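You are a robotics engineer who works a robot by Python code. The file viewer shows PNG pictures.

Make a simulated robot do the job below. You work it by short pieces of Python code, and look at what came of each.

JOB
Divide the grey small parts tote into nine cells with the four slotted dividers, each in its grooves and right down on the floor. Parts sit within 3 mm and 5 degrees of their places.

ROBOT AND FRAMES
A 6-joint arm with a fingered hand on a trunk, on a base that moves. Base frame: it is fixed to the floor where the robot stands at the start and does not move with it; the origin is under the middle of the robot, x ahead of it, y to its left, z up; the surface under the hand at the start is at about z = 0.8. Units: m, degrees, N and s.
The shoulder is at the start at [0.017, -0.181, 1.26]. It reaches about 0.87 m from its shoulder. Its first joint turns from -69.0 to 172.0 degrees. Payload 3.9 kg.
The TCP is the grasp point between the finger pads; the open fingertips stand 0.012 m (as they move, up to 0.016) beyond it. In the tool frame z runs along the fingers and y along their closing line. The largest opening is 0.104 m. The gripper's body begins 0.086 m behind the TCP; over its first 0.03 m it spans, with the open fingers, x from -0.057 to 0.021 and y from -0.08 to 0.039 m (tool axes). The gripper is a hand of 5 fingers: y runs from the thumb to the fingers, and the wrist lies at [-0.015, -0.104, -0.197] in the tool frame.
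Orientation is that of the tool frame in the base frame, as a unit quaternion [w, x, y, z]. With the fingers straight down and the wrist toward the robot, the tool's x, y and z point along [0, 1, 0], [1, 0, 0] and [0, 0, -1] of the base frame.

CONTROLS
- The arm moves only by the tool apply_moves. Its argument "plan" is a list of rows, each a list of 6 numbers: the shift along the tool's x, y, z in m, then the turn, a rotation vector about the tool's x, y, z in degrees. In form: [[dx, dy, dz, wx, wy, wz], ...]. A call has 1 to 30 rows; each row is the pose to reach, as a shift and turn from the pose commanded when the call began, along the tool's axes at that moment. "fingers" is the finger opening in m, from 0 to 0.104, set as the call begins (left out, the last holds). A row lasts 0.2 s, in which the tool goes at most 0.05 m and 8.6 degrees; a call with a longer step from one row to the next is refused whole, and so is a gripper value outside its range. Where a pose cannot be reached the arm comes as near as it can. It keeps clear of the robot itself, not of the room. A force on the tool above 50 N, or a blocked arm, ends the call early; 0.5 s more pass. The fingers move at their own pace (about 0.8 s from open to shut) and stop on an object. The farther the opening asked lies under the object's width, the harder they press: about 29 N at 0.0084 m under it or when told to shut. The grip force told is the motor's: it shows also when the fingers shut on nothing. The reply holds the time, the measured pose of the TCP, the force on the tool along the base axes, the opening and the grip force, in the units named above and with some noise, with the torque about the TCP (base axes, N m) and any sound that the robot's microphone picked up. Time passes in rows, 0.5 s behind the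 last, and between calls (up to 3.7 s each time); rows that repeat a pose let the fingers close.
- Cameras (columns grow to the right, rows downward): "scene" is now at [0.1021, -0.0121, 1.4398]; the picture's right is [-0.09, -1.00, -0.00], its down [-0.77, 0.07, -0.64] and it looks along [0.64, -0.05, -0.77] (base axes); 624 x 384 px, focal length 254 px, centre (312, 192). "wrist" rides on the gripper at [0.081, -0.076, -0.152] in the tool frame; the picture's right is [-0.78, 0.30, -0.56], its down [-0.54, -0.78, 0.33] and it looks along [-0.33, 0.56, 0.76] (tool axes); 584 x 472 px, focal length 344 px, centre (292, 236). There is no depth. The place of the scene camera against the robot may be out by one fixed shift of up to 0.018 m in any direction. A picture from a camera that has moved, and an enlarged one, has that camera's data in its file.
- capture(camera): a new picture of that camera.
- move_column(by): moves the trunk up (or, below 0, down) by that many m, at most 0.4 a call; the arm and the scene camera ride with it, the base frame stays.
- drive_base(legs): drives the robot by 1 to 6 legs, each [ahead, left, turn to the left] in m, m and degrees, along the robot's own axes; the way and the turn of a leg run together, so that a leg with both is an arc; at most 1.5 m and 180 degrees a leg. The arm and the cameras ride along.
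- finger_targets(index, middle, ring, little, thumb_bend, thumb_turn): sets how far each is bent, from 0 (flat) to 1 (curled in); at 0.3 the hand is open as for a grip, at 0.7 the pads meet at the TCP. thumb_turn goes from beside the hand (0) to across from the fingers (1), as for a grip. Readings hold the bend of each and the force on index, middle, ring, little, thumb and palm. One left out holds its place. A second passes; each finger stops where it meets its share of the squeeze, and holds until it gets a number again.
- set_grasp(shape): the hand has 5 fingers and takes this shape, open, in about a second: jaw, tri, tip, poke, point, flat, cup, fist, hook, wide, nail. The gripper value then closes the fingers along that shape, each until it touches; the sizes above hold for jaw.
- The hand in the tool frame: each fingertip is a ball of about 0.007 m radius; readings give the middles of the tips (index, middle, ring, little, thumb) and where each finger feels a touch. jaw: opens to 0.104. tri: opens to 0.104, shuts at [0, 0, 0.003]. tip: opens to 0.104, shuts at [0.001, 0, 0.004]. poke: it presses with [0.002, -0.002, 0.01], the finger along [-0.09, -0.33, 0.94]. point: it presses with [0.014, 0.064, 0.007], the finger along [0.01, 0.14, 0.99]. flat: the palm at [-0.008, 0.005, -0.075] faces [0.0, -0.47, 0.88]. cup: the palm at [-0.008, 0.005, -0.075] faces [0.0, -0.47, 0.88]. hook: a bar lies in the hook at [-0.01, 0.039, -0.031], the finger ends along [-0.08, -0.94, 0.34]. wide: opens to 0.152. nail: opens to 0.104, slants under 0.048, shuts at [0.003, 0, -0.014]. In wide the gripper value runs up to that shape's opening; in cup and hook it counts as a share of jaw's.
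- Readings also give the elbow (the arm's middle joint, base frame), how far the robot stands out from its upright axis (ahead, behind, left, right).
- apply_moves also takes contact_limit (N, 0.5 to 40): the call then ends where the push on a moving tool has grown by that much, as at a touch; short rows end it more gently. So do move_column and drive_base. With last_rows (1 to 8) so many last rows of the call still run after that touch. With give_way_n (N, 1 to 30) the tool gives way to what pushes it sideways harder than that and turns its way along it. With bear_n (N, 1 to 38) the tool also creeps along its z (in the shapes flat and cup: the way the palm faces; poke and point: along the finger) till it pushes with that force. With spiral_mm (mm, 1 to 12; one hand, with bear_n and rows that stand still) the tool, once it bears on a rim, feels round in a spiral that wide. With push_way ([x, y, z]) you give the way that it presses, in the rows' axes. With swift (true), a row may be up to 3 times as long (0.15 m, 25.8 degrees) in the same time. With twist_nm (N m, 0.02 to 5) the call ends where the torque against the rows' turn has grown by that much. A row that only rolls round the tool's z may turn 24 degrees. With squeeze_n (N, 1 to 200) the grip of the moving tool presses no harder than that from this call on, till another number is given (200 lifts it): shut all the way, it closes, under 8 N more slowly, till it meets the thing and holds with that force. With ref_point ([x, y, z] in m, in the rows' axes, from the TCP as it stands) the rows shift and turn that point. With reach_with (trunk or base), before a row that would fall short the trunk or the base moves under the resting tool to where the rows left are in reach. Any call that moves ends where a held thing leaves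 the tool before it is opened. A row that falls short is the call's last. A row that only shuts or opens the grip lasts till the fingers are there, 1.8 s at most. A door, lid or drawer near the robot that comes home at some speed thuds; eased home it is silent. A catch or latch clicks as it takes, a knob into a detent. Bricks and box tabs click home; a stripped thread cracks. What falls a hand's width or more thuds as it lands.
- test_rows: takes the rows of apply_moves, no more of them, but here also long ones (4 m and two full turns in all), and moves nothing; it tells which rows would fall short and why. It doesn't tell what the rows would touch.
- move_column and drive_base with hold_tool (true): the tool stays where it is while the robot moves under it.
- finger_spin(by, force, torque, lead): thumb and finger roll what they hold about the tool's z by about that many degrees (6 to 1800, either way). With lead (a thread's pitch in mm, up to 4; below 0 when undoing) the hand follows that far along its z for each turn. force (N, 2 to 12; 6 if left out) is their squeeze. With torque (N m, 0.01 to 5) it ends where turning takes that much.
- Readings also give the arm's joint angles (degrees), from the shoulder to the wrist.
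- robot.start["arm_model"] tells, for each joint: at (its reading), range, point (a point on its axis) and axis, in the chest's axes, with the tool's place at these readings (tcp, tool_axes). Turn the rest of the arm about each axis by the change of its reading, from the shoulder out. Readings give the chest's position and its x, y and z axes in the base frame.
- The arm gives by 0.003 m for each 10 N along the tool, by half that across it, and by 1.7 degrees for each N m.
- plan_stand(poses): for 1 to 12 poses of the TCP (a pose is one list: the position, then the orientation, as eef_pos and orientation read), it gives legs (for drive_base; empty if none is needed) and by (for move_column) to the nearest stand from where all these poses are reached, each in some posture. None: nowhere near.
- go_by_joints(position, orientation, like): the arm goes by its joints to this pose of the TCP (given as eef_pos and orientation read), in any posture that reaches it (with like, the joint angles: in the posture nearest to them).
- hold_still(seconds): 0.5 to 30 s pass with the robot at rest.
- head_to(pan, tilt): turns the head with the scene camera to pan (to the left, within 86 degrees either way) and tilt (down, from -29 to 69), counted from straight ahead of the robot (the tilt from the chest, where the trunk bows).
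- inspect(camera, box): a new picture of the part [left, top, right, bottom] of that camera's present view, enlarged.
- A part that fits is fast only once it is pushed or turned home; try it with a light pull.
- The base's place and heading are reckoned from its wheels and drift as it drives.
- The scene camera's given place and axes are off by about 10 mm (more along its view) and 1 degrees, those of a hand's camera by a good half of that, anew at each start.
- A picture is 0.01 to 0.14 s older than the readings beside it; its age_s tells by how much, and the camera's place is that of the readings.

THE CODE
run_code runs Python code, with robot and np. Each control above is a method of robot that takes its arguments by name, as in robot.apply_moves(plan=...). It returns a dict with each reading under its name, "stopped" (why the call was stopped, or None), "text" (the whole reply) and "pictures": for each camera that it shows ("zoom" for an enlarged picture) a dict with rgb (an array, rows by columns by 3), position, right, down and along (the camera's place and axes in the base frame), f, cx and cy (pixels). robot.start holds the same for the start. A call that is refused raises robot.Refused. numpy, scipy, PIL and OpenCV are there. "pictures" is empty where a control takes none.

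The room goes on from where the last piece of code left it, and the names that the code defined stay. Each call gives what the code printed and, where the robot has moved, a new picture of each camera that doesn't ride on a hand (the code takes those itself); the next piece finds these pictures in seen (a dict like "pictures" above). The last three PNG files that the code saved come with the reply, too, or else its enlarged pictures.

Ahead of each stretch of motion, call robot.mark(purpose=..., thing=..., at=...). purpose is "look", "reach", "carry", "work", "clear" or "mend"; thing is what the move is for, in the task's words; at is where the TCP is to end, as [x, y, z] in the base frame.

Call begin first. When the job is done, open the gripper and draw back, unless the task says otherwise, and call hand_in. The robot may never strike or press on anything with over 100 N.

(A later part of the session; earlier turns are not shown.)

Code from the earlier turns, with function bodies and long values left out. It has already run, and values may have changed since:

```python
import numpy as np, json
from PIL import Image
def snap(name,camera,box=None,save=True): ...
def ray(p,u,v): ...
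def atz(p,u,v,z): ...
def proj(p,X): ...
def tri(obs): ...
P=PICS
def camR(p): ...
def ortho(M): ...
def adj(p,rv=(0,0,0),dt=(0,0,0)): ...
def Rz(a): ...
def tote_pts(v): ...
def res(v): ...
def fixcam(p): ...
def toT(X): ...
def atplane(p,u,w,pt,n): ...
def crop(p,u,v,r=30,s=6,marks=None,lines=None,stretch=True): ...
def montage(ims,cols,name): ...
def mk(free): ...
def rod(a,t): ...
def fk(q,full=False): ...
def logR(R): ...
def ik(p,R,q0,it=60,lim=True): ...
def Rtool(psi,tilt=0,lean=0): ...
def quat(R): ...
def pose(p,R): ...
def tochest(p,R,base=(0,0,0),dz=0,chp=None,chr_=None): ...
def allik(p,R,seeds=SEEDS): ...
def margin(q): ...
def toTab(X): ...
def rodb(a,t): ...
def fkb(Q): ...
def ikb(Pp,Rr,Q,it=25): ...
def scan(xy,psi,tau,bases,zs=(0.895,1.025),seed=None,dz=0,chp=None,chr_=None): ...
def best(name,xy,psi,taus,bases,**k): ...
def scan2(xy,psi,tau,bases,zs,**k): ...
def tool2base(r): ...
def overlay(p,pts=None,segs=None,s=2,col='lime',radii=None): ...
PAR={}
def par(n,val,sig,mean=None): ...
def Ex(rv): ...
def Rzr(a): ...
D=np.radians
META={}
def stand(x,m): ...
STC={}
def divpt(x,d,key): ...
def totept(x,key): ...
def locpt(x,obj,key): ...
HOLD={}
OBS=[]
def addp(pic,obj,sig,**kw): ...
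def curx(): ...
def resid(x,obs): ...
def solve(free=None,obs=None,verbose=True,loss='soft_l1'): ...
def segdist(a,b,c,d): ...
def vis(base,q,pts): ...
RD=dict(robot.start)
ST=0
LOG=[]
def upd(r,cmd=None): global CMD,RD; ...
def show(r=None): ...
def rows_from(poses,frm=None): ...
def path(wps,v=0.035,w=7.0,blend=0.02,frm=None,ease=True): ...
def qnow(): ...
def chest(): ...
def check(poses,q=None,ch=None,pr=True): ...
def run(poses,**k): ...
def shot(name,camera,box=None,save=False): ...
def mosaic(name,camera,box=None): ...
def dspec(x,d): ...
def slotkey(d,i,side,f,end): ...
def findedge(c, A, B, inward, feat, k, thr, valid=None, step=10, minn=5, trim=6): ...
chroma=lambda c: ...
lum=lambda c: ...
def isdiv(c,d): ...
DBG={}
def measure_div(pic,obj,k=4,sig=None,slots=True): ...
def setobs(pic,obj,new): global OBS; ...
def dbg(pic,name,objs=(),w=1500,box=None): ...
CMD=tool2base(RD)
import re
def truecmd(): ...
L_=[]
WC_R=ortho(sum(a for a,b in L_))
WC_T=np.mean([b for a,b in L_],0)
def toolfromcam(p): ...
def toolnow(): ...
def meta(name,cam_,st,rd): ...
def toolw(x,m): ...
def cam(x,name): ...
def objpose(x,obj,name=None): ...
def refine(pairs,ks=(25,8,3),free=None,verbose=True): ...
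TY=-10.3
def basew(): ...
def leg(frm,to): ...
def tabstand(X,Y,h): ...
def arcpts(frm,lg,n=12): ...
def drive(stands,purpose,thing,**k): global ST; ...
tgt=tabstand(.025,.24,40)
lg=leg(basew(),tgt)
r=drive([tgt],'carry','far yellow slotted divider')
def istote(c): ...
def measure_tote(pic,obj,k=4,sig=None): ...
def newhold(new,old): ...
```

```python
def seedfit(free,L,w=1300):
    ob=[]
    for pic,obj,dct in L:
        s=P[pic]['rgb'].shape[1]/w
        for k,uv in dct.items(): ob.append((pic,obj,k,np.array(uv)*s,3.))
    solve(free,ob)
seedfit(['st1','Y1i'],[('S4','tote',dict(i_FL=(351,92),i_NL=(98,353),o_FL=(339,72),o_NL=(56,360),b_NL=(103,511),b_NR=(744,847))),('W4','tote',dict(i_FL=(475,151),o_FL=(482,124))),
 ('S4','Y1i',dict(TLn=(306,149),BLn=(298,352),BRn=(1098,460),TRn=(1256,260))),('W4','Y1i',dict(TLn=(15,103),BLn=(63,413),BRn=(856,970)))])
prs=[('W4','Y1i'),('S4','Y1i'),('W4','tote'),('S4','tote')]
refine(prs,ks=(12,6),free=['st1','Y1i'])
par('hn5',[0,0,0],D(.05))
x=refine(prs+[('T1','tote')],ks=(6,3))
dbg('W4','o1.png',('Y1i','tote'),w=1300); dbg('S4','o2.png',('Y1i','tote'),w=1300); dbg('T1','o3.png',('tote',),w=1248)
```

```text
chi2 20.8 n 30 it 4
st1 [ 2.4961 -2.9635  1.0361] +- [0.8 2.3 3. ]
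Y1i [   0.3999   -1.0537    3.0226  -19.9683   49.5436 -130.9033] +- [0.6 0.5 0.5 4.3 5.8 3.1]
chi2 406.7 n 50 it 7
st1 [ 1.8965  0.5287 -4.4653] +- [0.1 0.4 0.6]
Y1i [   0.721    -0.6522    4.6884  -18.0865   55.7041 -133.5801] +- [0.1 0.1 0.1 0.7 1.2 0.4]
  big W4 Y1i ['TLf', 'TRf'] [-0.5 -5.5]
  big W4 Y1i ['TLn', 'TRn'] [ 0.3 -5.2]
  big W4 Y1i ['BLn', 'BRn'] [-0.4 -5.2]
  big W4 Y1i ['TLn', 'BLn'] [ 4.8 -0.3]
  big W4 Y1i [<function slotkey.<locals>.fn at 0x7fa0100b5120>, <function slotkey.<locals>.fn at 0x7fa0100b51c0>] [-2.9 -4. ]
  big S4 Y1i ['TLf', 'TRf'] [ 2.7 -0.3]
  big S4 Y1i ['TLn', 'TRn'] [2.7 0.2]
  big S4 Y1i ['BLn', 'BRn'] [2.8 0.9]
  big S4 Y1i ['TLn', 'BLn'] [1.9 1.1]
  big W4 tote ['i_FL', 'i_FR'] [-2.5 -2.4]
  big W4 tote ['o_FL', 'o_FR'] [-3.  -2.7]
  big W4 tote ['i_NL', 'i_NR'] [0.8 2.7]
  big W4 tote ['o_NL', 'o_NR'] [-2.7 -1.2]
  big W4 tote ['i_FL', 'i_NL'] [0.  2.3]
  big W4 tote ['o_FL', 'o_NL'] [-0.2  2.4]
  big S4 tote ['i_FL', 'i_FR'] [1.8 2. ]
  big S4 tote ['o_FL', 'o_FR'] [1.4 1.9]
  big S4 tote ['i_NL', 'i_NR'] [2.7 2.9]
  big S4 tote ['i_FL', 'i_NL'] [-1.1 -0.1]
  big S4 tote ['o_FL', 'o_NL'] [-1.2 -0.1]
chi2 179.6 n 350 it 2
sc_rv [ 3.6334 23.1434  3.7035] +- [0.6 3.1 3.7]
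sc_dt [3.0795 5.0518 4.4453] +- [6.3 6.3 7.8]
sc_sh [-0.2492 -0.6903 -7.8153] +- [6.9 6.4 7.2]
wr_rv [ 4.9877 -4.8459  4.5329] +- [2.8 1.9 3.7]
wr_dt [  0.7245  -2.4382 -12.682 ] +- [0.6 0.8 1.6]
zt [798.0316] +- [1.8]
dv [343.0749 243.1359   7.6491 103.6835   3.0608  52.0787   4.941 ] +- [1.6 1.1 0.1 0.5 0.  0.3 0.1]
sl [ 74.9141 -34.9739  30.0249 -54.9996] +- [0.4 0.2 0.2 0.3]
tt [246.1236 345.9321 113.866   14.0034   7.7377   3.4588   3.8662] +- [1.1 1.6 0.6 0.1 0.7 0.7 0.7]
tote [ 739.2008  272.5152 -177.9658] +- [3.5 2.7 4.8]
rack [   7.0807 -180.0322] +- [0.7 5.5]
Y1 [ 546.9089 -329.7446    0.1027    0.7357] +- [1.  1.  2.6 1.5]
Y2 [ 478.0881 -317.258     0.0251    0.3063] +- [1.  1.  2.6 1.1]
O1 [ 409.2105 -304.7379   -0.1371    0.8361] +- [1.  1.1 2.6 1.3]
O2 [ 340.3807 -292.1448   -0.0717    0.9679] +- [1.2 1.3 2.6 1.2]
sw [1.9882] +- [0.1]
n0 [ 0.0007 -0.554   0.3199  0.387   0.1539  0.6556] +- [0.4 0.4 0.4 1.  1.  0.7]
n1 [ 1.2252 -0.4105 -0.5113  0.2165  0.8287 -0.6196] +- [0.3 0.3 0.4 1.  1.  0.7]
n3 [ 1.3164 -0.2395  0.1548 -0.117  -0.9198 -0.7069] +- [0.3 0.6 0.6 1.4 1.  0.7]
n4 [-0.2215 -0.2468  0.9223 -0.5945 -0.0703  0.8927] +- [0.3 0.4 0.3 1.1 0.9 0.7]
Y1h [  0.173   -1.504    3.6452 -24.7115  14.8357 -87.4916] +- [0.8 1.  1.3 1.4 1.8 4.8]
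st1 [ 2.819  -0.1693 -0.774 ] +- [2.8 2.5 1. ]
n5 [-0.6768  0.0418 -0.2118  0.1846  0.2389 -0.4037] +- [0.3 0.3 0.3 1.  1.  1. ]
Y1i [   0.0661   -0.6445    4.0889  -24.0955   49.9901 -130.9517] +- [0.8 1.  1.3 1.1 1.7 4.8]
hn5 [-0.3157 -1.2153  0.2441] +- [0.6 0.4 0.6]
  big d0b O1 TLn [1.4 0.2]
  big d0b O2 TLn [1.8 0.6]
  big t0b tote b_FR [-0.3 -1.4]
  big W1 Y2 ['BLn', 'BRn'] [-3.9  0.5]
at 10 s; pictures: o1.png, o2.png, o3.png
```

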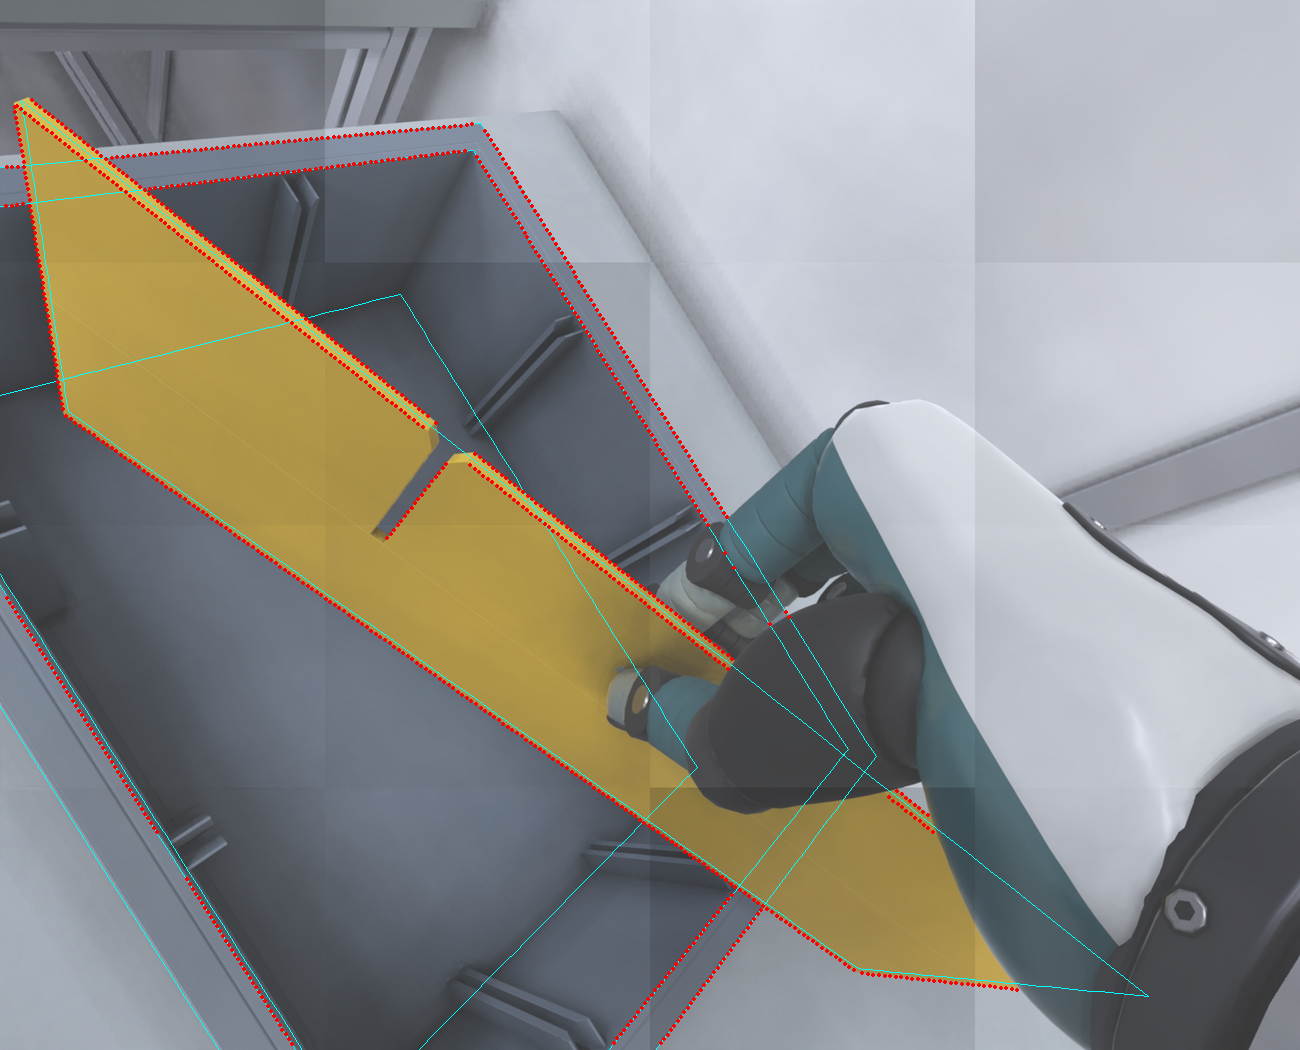

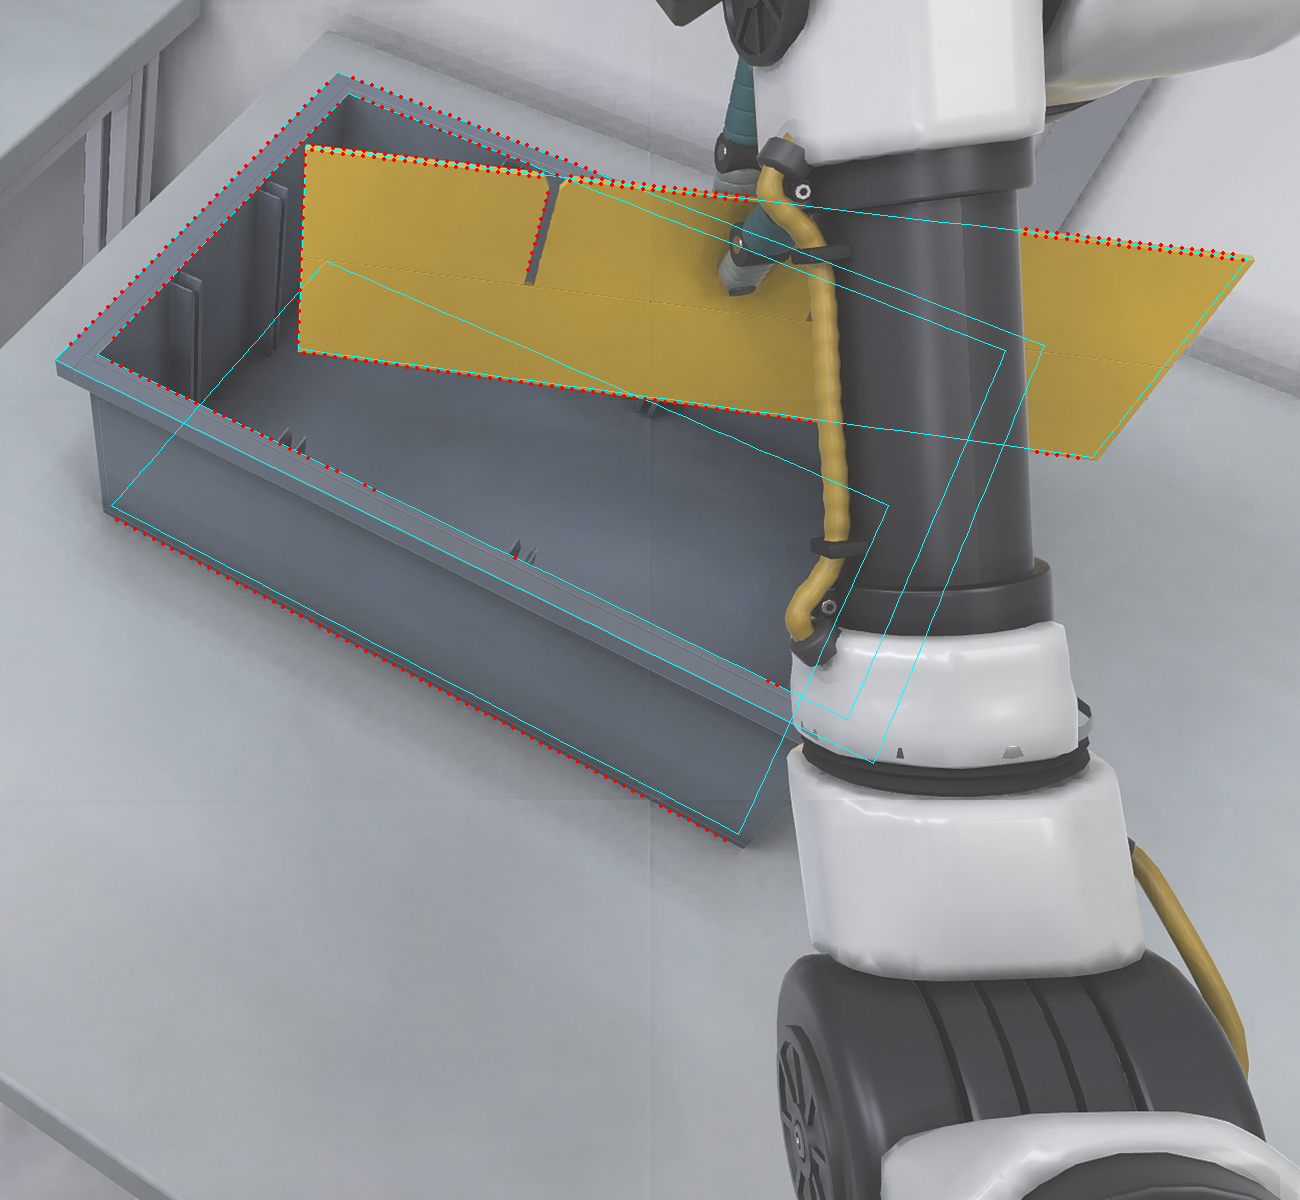

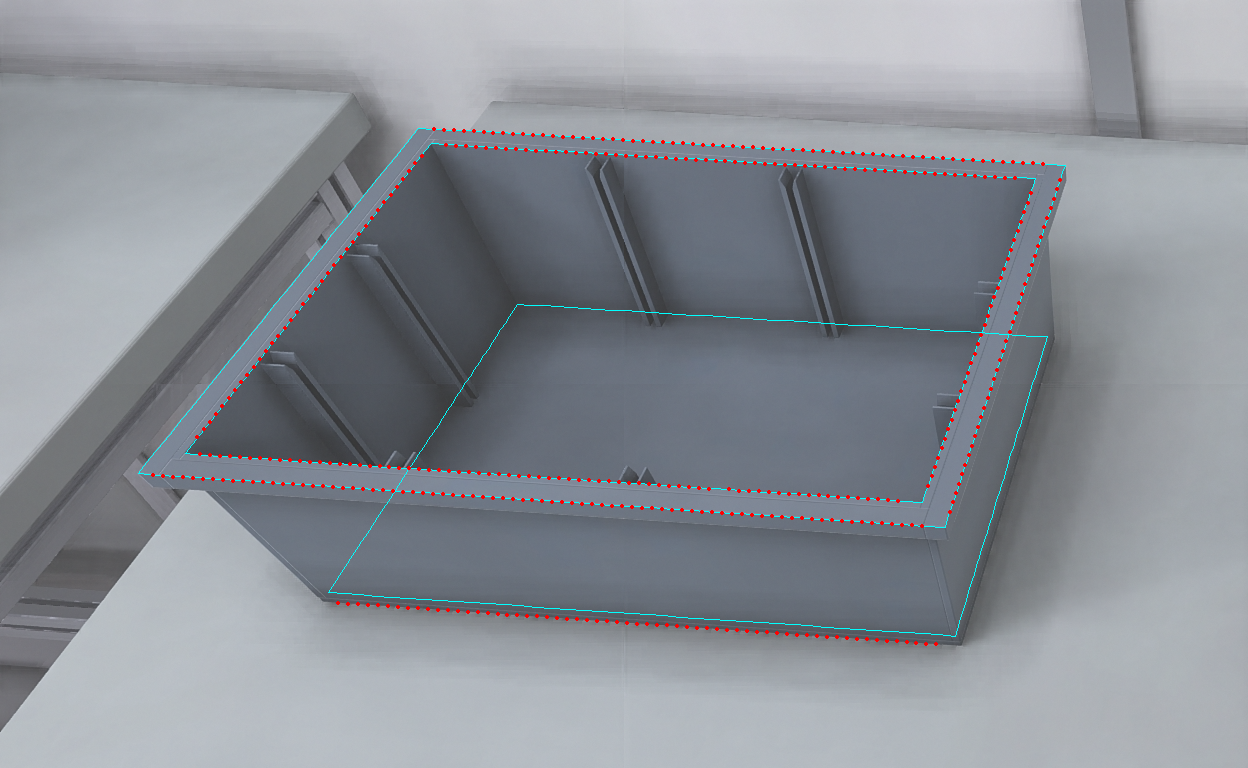

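```python
x=refine(prs,ks=(14,6,3),verbose=False)
print(x['Y1i']*1000,x['dv']*1000,x['tt']*1000,x['hn5']*1000,x['n5']*1000,[ (o[0],o[2],np.round(e*o[4],1)) for o,e in zip(OBS,resid(x,OBS)) if o[1]=='Y1i' and isinstance(o[2][0],str)])
def seat(x,d,where,tote='tote'):
    R,t=objpose(x,tote); sl=x['sl']; fl=x['tt'][6]
    p=dict(far=(sl[2],0),near=(sl[3],0),left=(0,sl[0]),right=(0,sl[1]))[where]
    return R@Rz(dict(Y1=0,Y2=180,O1=-90,O2=90)[d]),t+R@np.r_[p,fl]
def relerr(x,obj,pic,where,tote='tote'):
    Rs,ts=seat(x,obj[:2],where,tote); R,t=objpose(x,obj,pic); out={}
    for k in ('BLc','BRc','TLc','TRc'):
        l=locpt(x,obj,k); out[k]=np.round((Rs.T@(R@l+t-ts)-l)*1000,1)
    print('offset from seat (across, along, up) mm',out,'deg',np.round(np.degrees(logR(Rs.T@R)),2))
def cmdfor(x,obj,pic,where,hs,off=(0,0),tote='tote',rot=(0,0,0)):
    # commanded tool poses (odometry frame) that put the held divider at heights hs over its seat
    Rs,ts=seat(x,obj[:2],where,tote); R,t=objpose(x,obj,pic); SR,St=stand(x,META[pic]); out=[]
    cp,cR=SR@CMD[0]+St,SR@CMD[1]; dR=Rs@Ex(D(np.array(rot,float)))@R.T
    for h in hs:
        p=dR@(cp-t)+ts+Rs@np.r_[off,h]; out.append((SR.T@(p-St),SR.T@dR@cR))
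    return out
relerr(x,'Y1i','W4','far')
a,b,c=cmdfor(x,'Y1i','W4','far',[.134,.116,0])
ps=path([a,b],v=.03,w=6,blend=.008); check(ps); check([b,c]); print(a[0],b[0],c[0])
robot.mark(purpose='carry',thing='far yellow slotted divider',at=[float(v_) for v_ in b[0]])
r=run(ps+[b]); print(r['fingertips'],r['touch'])
mosaic('W5','wrist'); mosaic('S5','scene',(300,100,508,290))
newhold('Y1j','Y1i')
DBG.clear(); dbg('W5','o1.png',('Y1j','tote'),w=1300); dbg('S5','o2.png',('Y1j','tote'),w=1300)
```

```text
[  -0.0938   -0.5876    4.395   -24.0838   48.8285 -131.6377] [343.7128 243.5599   7.574  103.9744   3.0677  52.2663   4.9447] [246.689  347.8287 114.3611  14.0041   7.8035   3.453    3.9461] [ 0.1356 -1.0201  0.7008] [-1.1724  0.0153  0.0299  0.4603  0.4296 -0.7427] [('W4', ['TLf', 'TRf'], array([-0.3, -0.1])), ('W4', ['TLn', 'TRn'], array([0.2, 0.2])), ('W4', ['BLn', 'BRn'], array([-0.2, -0.3])), ('W4', ['TLn', 'BLn'], array([-0.2,  0.2])), ('W4', ['TRn', 'BRn'], array([0.2, 0.4])), ('S4', ['TLf', 'TRf'], array([-0.3, -0.2])), ('S4', ['TLn', 'TRn'], array([0.1, 0.1])), ('S4', ['BLn', 'BRn'], array([ 0.4, -0.1])), ('S4', ['TLn', 'BLn'], array([0.7, 0.8])), ('S4', ['TRn', 'BRn'], array([-0.7, -0.6]))]
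offset from seat (across, along, up) mm {'BLc': array([-121.1,  -75. ,  135.7]), 'BRc': array([  3.4, -50.4, 144.6]), 'TLc': array([-120.2,  -71. ,  135.4]), 'TRc': array([ 10. , -45.3, 144.7])} deg [-2.09  2.52 22.23]
ik ok True min margin 15.3 max step 6.6 end [ 43.   5.  80. -15. -87.  27.]
ik ok True min margin 27.3 max step 16.6 end [ 35.   4.  71. -16. -70.  33.]
[0.7665 0.2673 1.0139] [0.7665 0.2673 0.9959] [0.7665 0.2673 0.8799]
t 11.5 stopped None | pos [0.7669 0.2697 0.9949] | err mm [ 0.4  2.4 -1. ] deg [0.15 0.13 0.18] | F [0.2, -0.6, -0.6] T [-0.02, -0.01, 0.01] open 0.0 grip 28.9 [19.5, 3.5, 3.9, 0.1, 26.9, 0.0] q [43.4, 4.4, 0.0, 80.5, -15.0, -86.9, 27.2] base [0.0636, 0.2315, 29.8]
[[0.0054, 0.0048, 0.0049], [-0.0111, 0.0048, 0.0026], [-0.0284, 0.0011, 0.0001], [-0.0416, 0.0017, -0.0131], [0.0013, -0.0075, 0.0037]] [[0.0072, 0.0011, 0.004], [-0.0109, -0.0009, 0.0022], [-0.0274, -0.0031, -0.0001], None, [-0.0004, -0.003, 0.0031]]
at 12 s; pictures: scene, o1.png, o2.png
```

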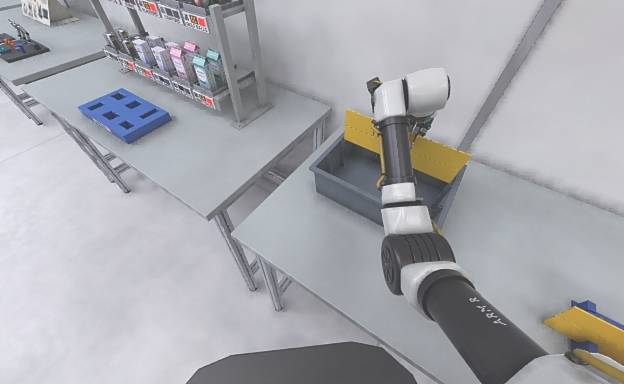

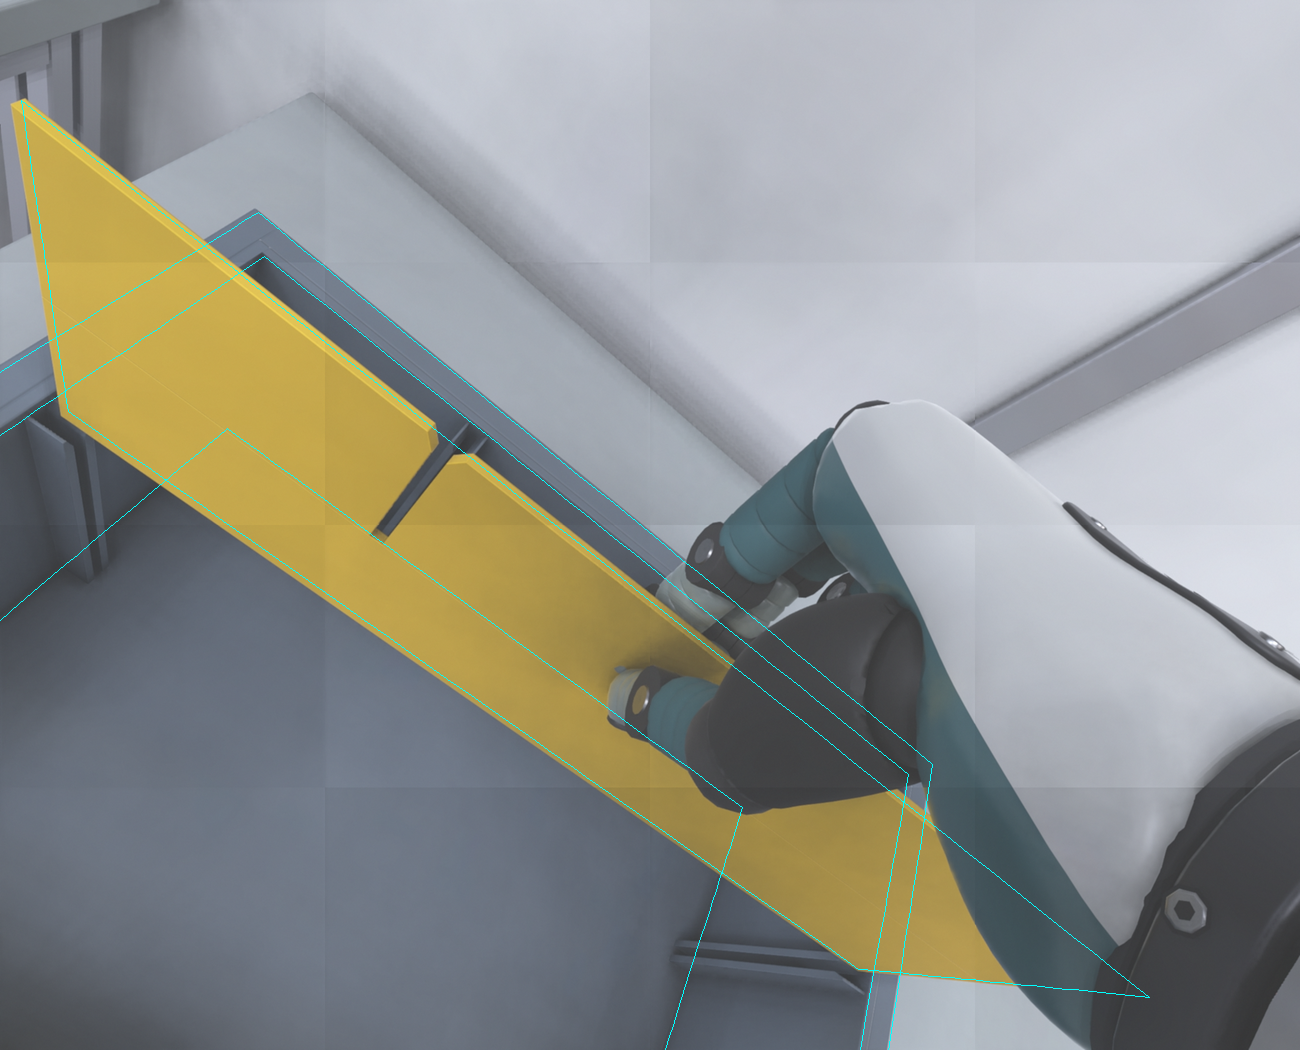

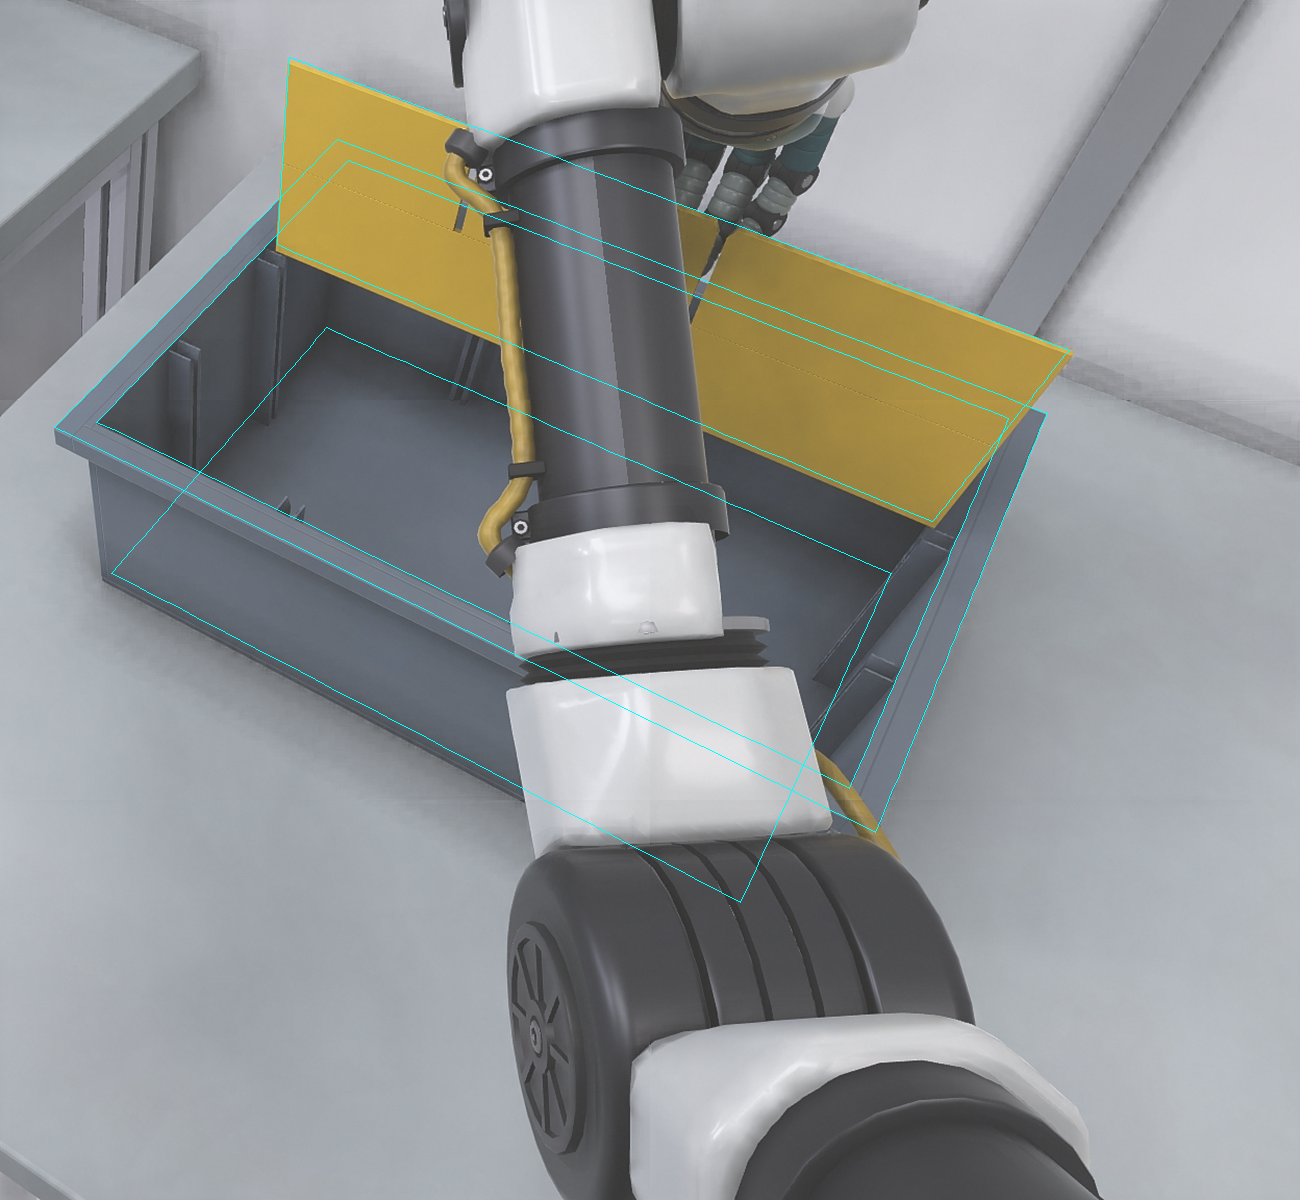

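```python
def prune():
    # drop the odd bad edge
    global OBS
    x=curx(); OBS=[o for o,e in zip(OBS,resid(x,OBS)) if np.abs(e).max()<5]
par('h'+META['S5']['stop'],[0,0,0],D(.05))
prs=[('W5','Y1j'),('S5','Y1j'),('W5','tote'),('S5','tote')]
refine(prs,ks=(14,),free=['Y1j',META['S5']['stop']],verbose=False); prune()
x=refine(prs,ks=(8,4))
relerr(x,'Y1j','W5','far')
def mouth(x,where,end,tote='tote'):
    R,t=objpose(x,tote); W_,L_,H=x['tt'][:3]; sl=x['sl']; segs=[]
    for s in (-1,1):
        pts=[(0,.0048,H-.002),(.012,.0048,H-.002),(.0125,.002,H-.010),(.012+x['tt'][4],.002,.004)]
        Pp=[]
        for i,w_,z in pts:
            Pp.append(R@(np.array([sl[2 if where=='far' else 3]+s*w_,end*(L_/2-i),z]) if where in('far','near') else np.array([end*(W_/2-i),sl[0 if where=='left' else 1]+s*w_,z]))+t)
        segs+=list(zip(Pp,Pp[1:]))
    return segs
def endcrops(pics,where,name,tote='tote',r=60,s=3,obj=None):
    x=curx(); ims=[]
    for lines in (False,True):
      for pic in pics:
        c=cam(x,pic)
        for end in (1,-1):
            sg=mouth(x,where,end,tote); X=(sg[0][1]+sg[3][1])/2; u,w_=proj(c,X)
            if (X-c['position'])@c['along']<.02 or not(0<u<c['rgb'].shape[1] and 0<w_<c['rgb'].shape[0]): ims.append(Image.new('RGB',(2*r*s,2*r*s))); continue
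            ims.append(crop(c,u,w_,r=r,s=s,lines=[(proj(c,a),proj(c,b)) for a,b in sg] if lines else None))
    montage(ims,2*len(pics),name)
endcrops(['W5','S5'],'far','m.png')
```

```text
chi2 246.4 n 406 it 1
sc_rv [ 2.5705 21.9959  4.57  ] +- [0.6 2.4 2.9]
sc_dt [4.8572 5.1292 2.4436] +- [6.3 6.3 7.8]
sc_sh [ 0.0659  0.9715 -6.9933] +- [6.9 6.4 7.2]
wr_rv [ 4.4497 -5.3234  5.113 ] +- [2.2 1.5 2.9]
wr_dt [  1.2799  -2.8879 -11.7018] +- [0.5 0.7 1.4]
zt [793.6953] +- [1.1]
dv [345.9705 245.1192   7.5986 104.6407   3.0995  52.6098   4.9771] +- [1.2 0.8 0.1 0.4 0.  0.2 0.1]
sl [ 75.6327 -35.2388  30.2576 -55.4834] +- [0.3 0.1 0.2 0.2]
tt [248.186  350.1091 115.0857  14.1236   7.843    3.4516   3.9729] +- [0.8 1.2 0.4 0.1 0.7 0.7 0.7]
tote [ 744.0366  276.4569 -179.2293] +- [2.7 2.4 3.8]
rack [   7.4767 -180.7261] +- [0.4 4.6]
Y1 [ 549.1399 -331.6295    0.0822    0.7254] +- [0.7 0.7 2.6 1.5]
Y2 [ 479.6955 -318.9714    0.0543    0.6327] +- [0.8 0.7 2.6 1.1]
O1 [ 410.2254 -306.3484   -0.1728    1.5912] +- [0.9 0.9 2.6 1.2]
O2 [ 340.8052 -293.7107   -0.0512    1.9829] +- [1.1 1.  2.6 1.2]
sw [1.9911] +- [0.1]
n0 [ 0.1989 -0.8429  0.446   0.29   -0.045   0.719 ] +- [0.4 0.4 0.3 0.9 1.  0.7]
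n1 [ 2.0451 -0.7645 -1.3562 -0.2973  0.6636 -0.726 ] +- [0.3 0.3 0.4 1.  1.  0.7]
n3 [ 2.0624 -0.3767  0.116  -0.2439 -1.3961 -0.7844] +- [0.3 0.6 0.6 1.4 1.  0.7]
n4 [ 0.6847 -0.6225  0.6994 -0.6634 -0.1393  0.9221] +- [0.3 0.4 0.3 1.  0.9 0.7]
Y1h [ -1.1781   0.0825   6.1464 -23.6596  14.8966 -87.7151] +- [0.6 0.8 0.9 1.4 1.6 3.8]
st1 [ 5.1141  4.2868 -1.6261] +- [2.2 2.2 0.8]
n5 [-1.2023  0.2011  0.2961  0.4769  0.3492  0.0223] +- [0.2 0.2 0.2 0.9 0.9 0.9]
Y1i [  -1.2418    0.8552    6.4218  -23.5741   49.1487 -131.3663] +- [0.6 0.8 0.9 1.  1.6 3.8]
hn5 [ 0.0794 -0.8039  0.9893] +- [0.5 0.3 0.5]
n6 [-0.1954 -0.2366 -0.2595  0.4282  0.9881 -0.3136] +- [0.3 0.3 0.2 0.9 1.  0.9]
Y1j [  -1.3436    0.798     6.3613  -23.1033   51.1161 -126.8525] +- [0.6 0.8 0.9 1.  1.6 3.8]
hn6 [ 0.1173 -0.9264 -0.0923] +- [0.6 0.3 0.6]
  big d0b O1 TLn [1.3 0.3]
  big d0b O2 TLn [1.8 0.7]
  big t0b tote b_FR [ 0.1 -1.3]
  big W1 Y2 ['BLn', 'BRn'] [-3.9  0.5]
offset from seat (across, along, up) mm {'BLc': array([ -0.4,   0.9, 116.5]), 'BRc': array([  0.8,   0.9, 114.9]), 'TLc': array([  0.2,   0.4, 116.5]), 'TRc': array([  1.4,   0.4, 114.9])} deg [0.27 0.3  0.21]
at 12 s; pictures: m.png
```

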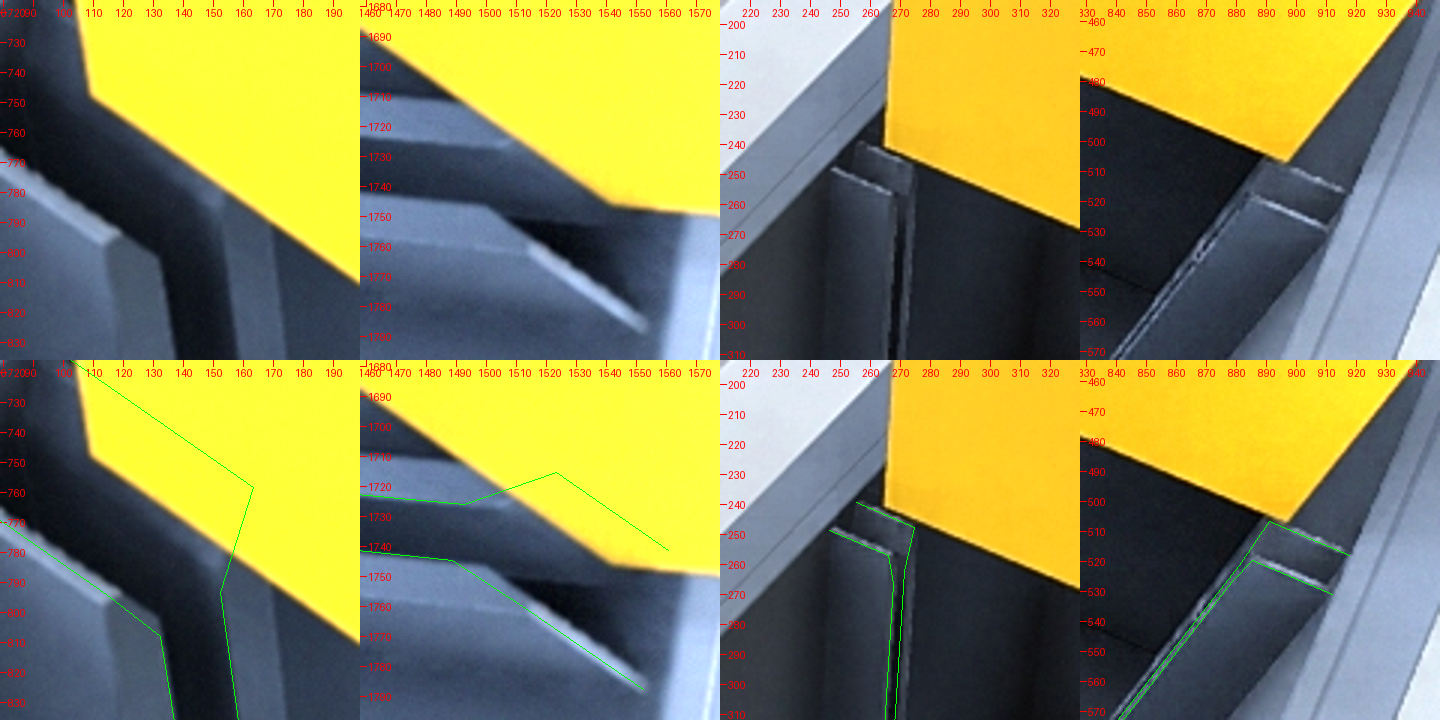

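```python
hs=list(np.linspace(.110,-.003,13))
ps=cmdfor(x,'Y1j','W5','far',hs); check(ps)
robot.mark(purpose='work',thing='far yellow slotted divider',at=[float(v_) for v_ in ps[-1][0]])
z0=toolnow()[0]
r=run(ps,contact_limit=7); print('moved',toolnow()[0]-z0,r['fingertips'],r['touch'])
mosaic('W6','wrist'); mosaic('S6','scene',(300,100,508,290))
newhold('Y1k','Y1j')
DBG.clear(); dbg('W6','o1.png',('Y1k','tote'),w=1300); dbg('S6','o2.png',('Y1k','tote'),w=1300)
```

```text
ik ok True min margin 27.1 max step 1.5 end [ 35.   4.  71. -17. -70.  33.]
t 17.1 stopped stopped in row 13: the force on the tool changed by as much as was asked; the commanded pose now lies on the row's line, as far along as the tool got | pos [0.7664 0.2691 0.8817] | err mm [0. 0. 0.] deg [0. 0. 0.] | F [-0.7, -0.5, -0.1] T [0.01, -0.03, -0.04] open 0.0 grip 29.1 [20.3, 4.6, 2.2, 0.1, 27.7, 0.1] q [35.7, 3.9, 0.0, 71.0, -16.8, -70.5, 32.5] base [0.0636, 0.2315, 29.8]
time_s: 17.1
eef_pos: [0.7664, 0.2691, 0.8817]
orientation: [0.012, 0.724, 0.689, 0.023]
wrist_force: [-0.7, -0.5, -0.1]
wrist_torque: [0.01, -0.03, -0.04]
opening: 0.0
finger_force: 29.1
shape: jaw
bend: [0.68, 0.71, 0.71, 0.72, 0.7, 1.0]
finger forces: [20.3, 4.6, 2.2, 0.1, 27.7, 0.1]
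fingertips: [[0.0054, 0.0048, 0.0049], [-0.0111, 0.0048, 0.0026], [-0.0273, 0.0022, 0.0003], [-0.0416, 0.0017, -0.0131], [0.0008, -0.0073, 0.0028]]
touch: [[0.0062, 0.0009, 0.0039], [-0.01, -0.0017, 0.0017], [-0.0276, -0.0032, -0.0022], -, [0.0001, -0.0031, 0.0022]]
joint angles: [35.7, 3.9, 0.0, 71.0, -16.8, -70.5, 32.5]
elbow: [0.3626, 0.1683, 1.0022]
joints allow a turn about the tool's z of: [70.0, -100.0]
trunk travel left (down, up): [-0.363, 0.094]
robot x, y, heading: [0.0636, 0.2315, 29.8]
stands out: [0.667, 0.314, 0.284, 0.383]
chest position: [0.0471, 0.2188, 1.2594]
chest axes: [[0.8665, 0.4985, -0.0259], [-0.4986, 0.8668, 0.0022], [0.0235, 0.011, 0.9997]]
head pan, tilt: [-4.9, 48.9]
stopped in row 13: the force on the tool changed by as much as was asked; the commanded pose now lies on the row's line, as far along as the tool got
moved [-0.0013 -0.0008 -0.1131] [[0.0054, 0.0048, 0.0049], [-0.0111, 0.0048, 0.0026], [-0.0273, 0.0022, 0.0003], [-0.0416, 0.0017, -0.0131], [0.0008, -0.0073, 0.0028]] [[0.0062, 0.0009, 0.0039], [-0.01, -0.0017, 0.0017], [-0.0276, -0.0032, -0.0022], None, [0.0001, -0.0031, 0.0022]]
at 17 s; pictures: scene, o1.png, o2.png
```

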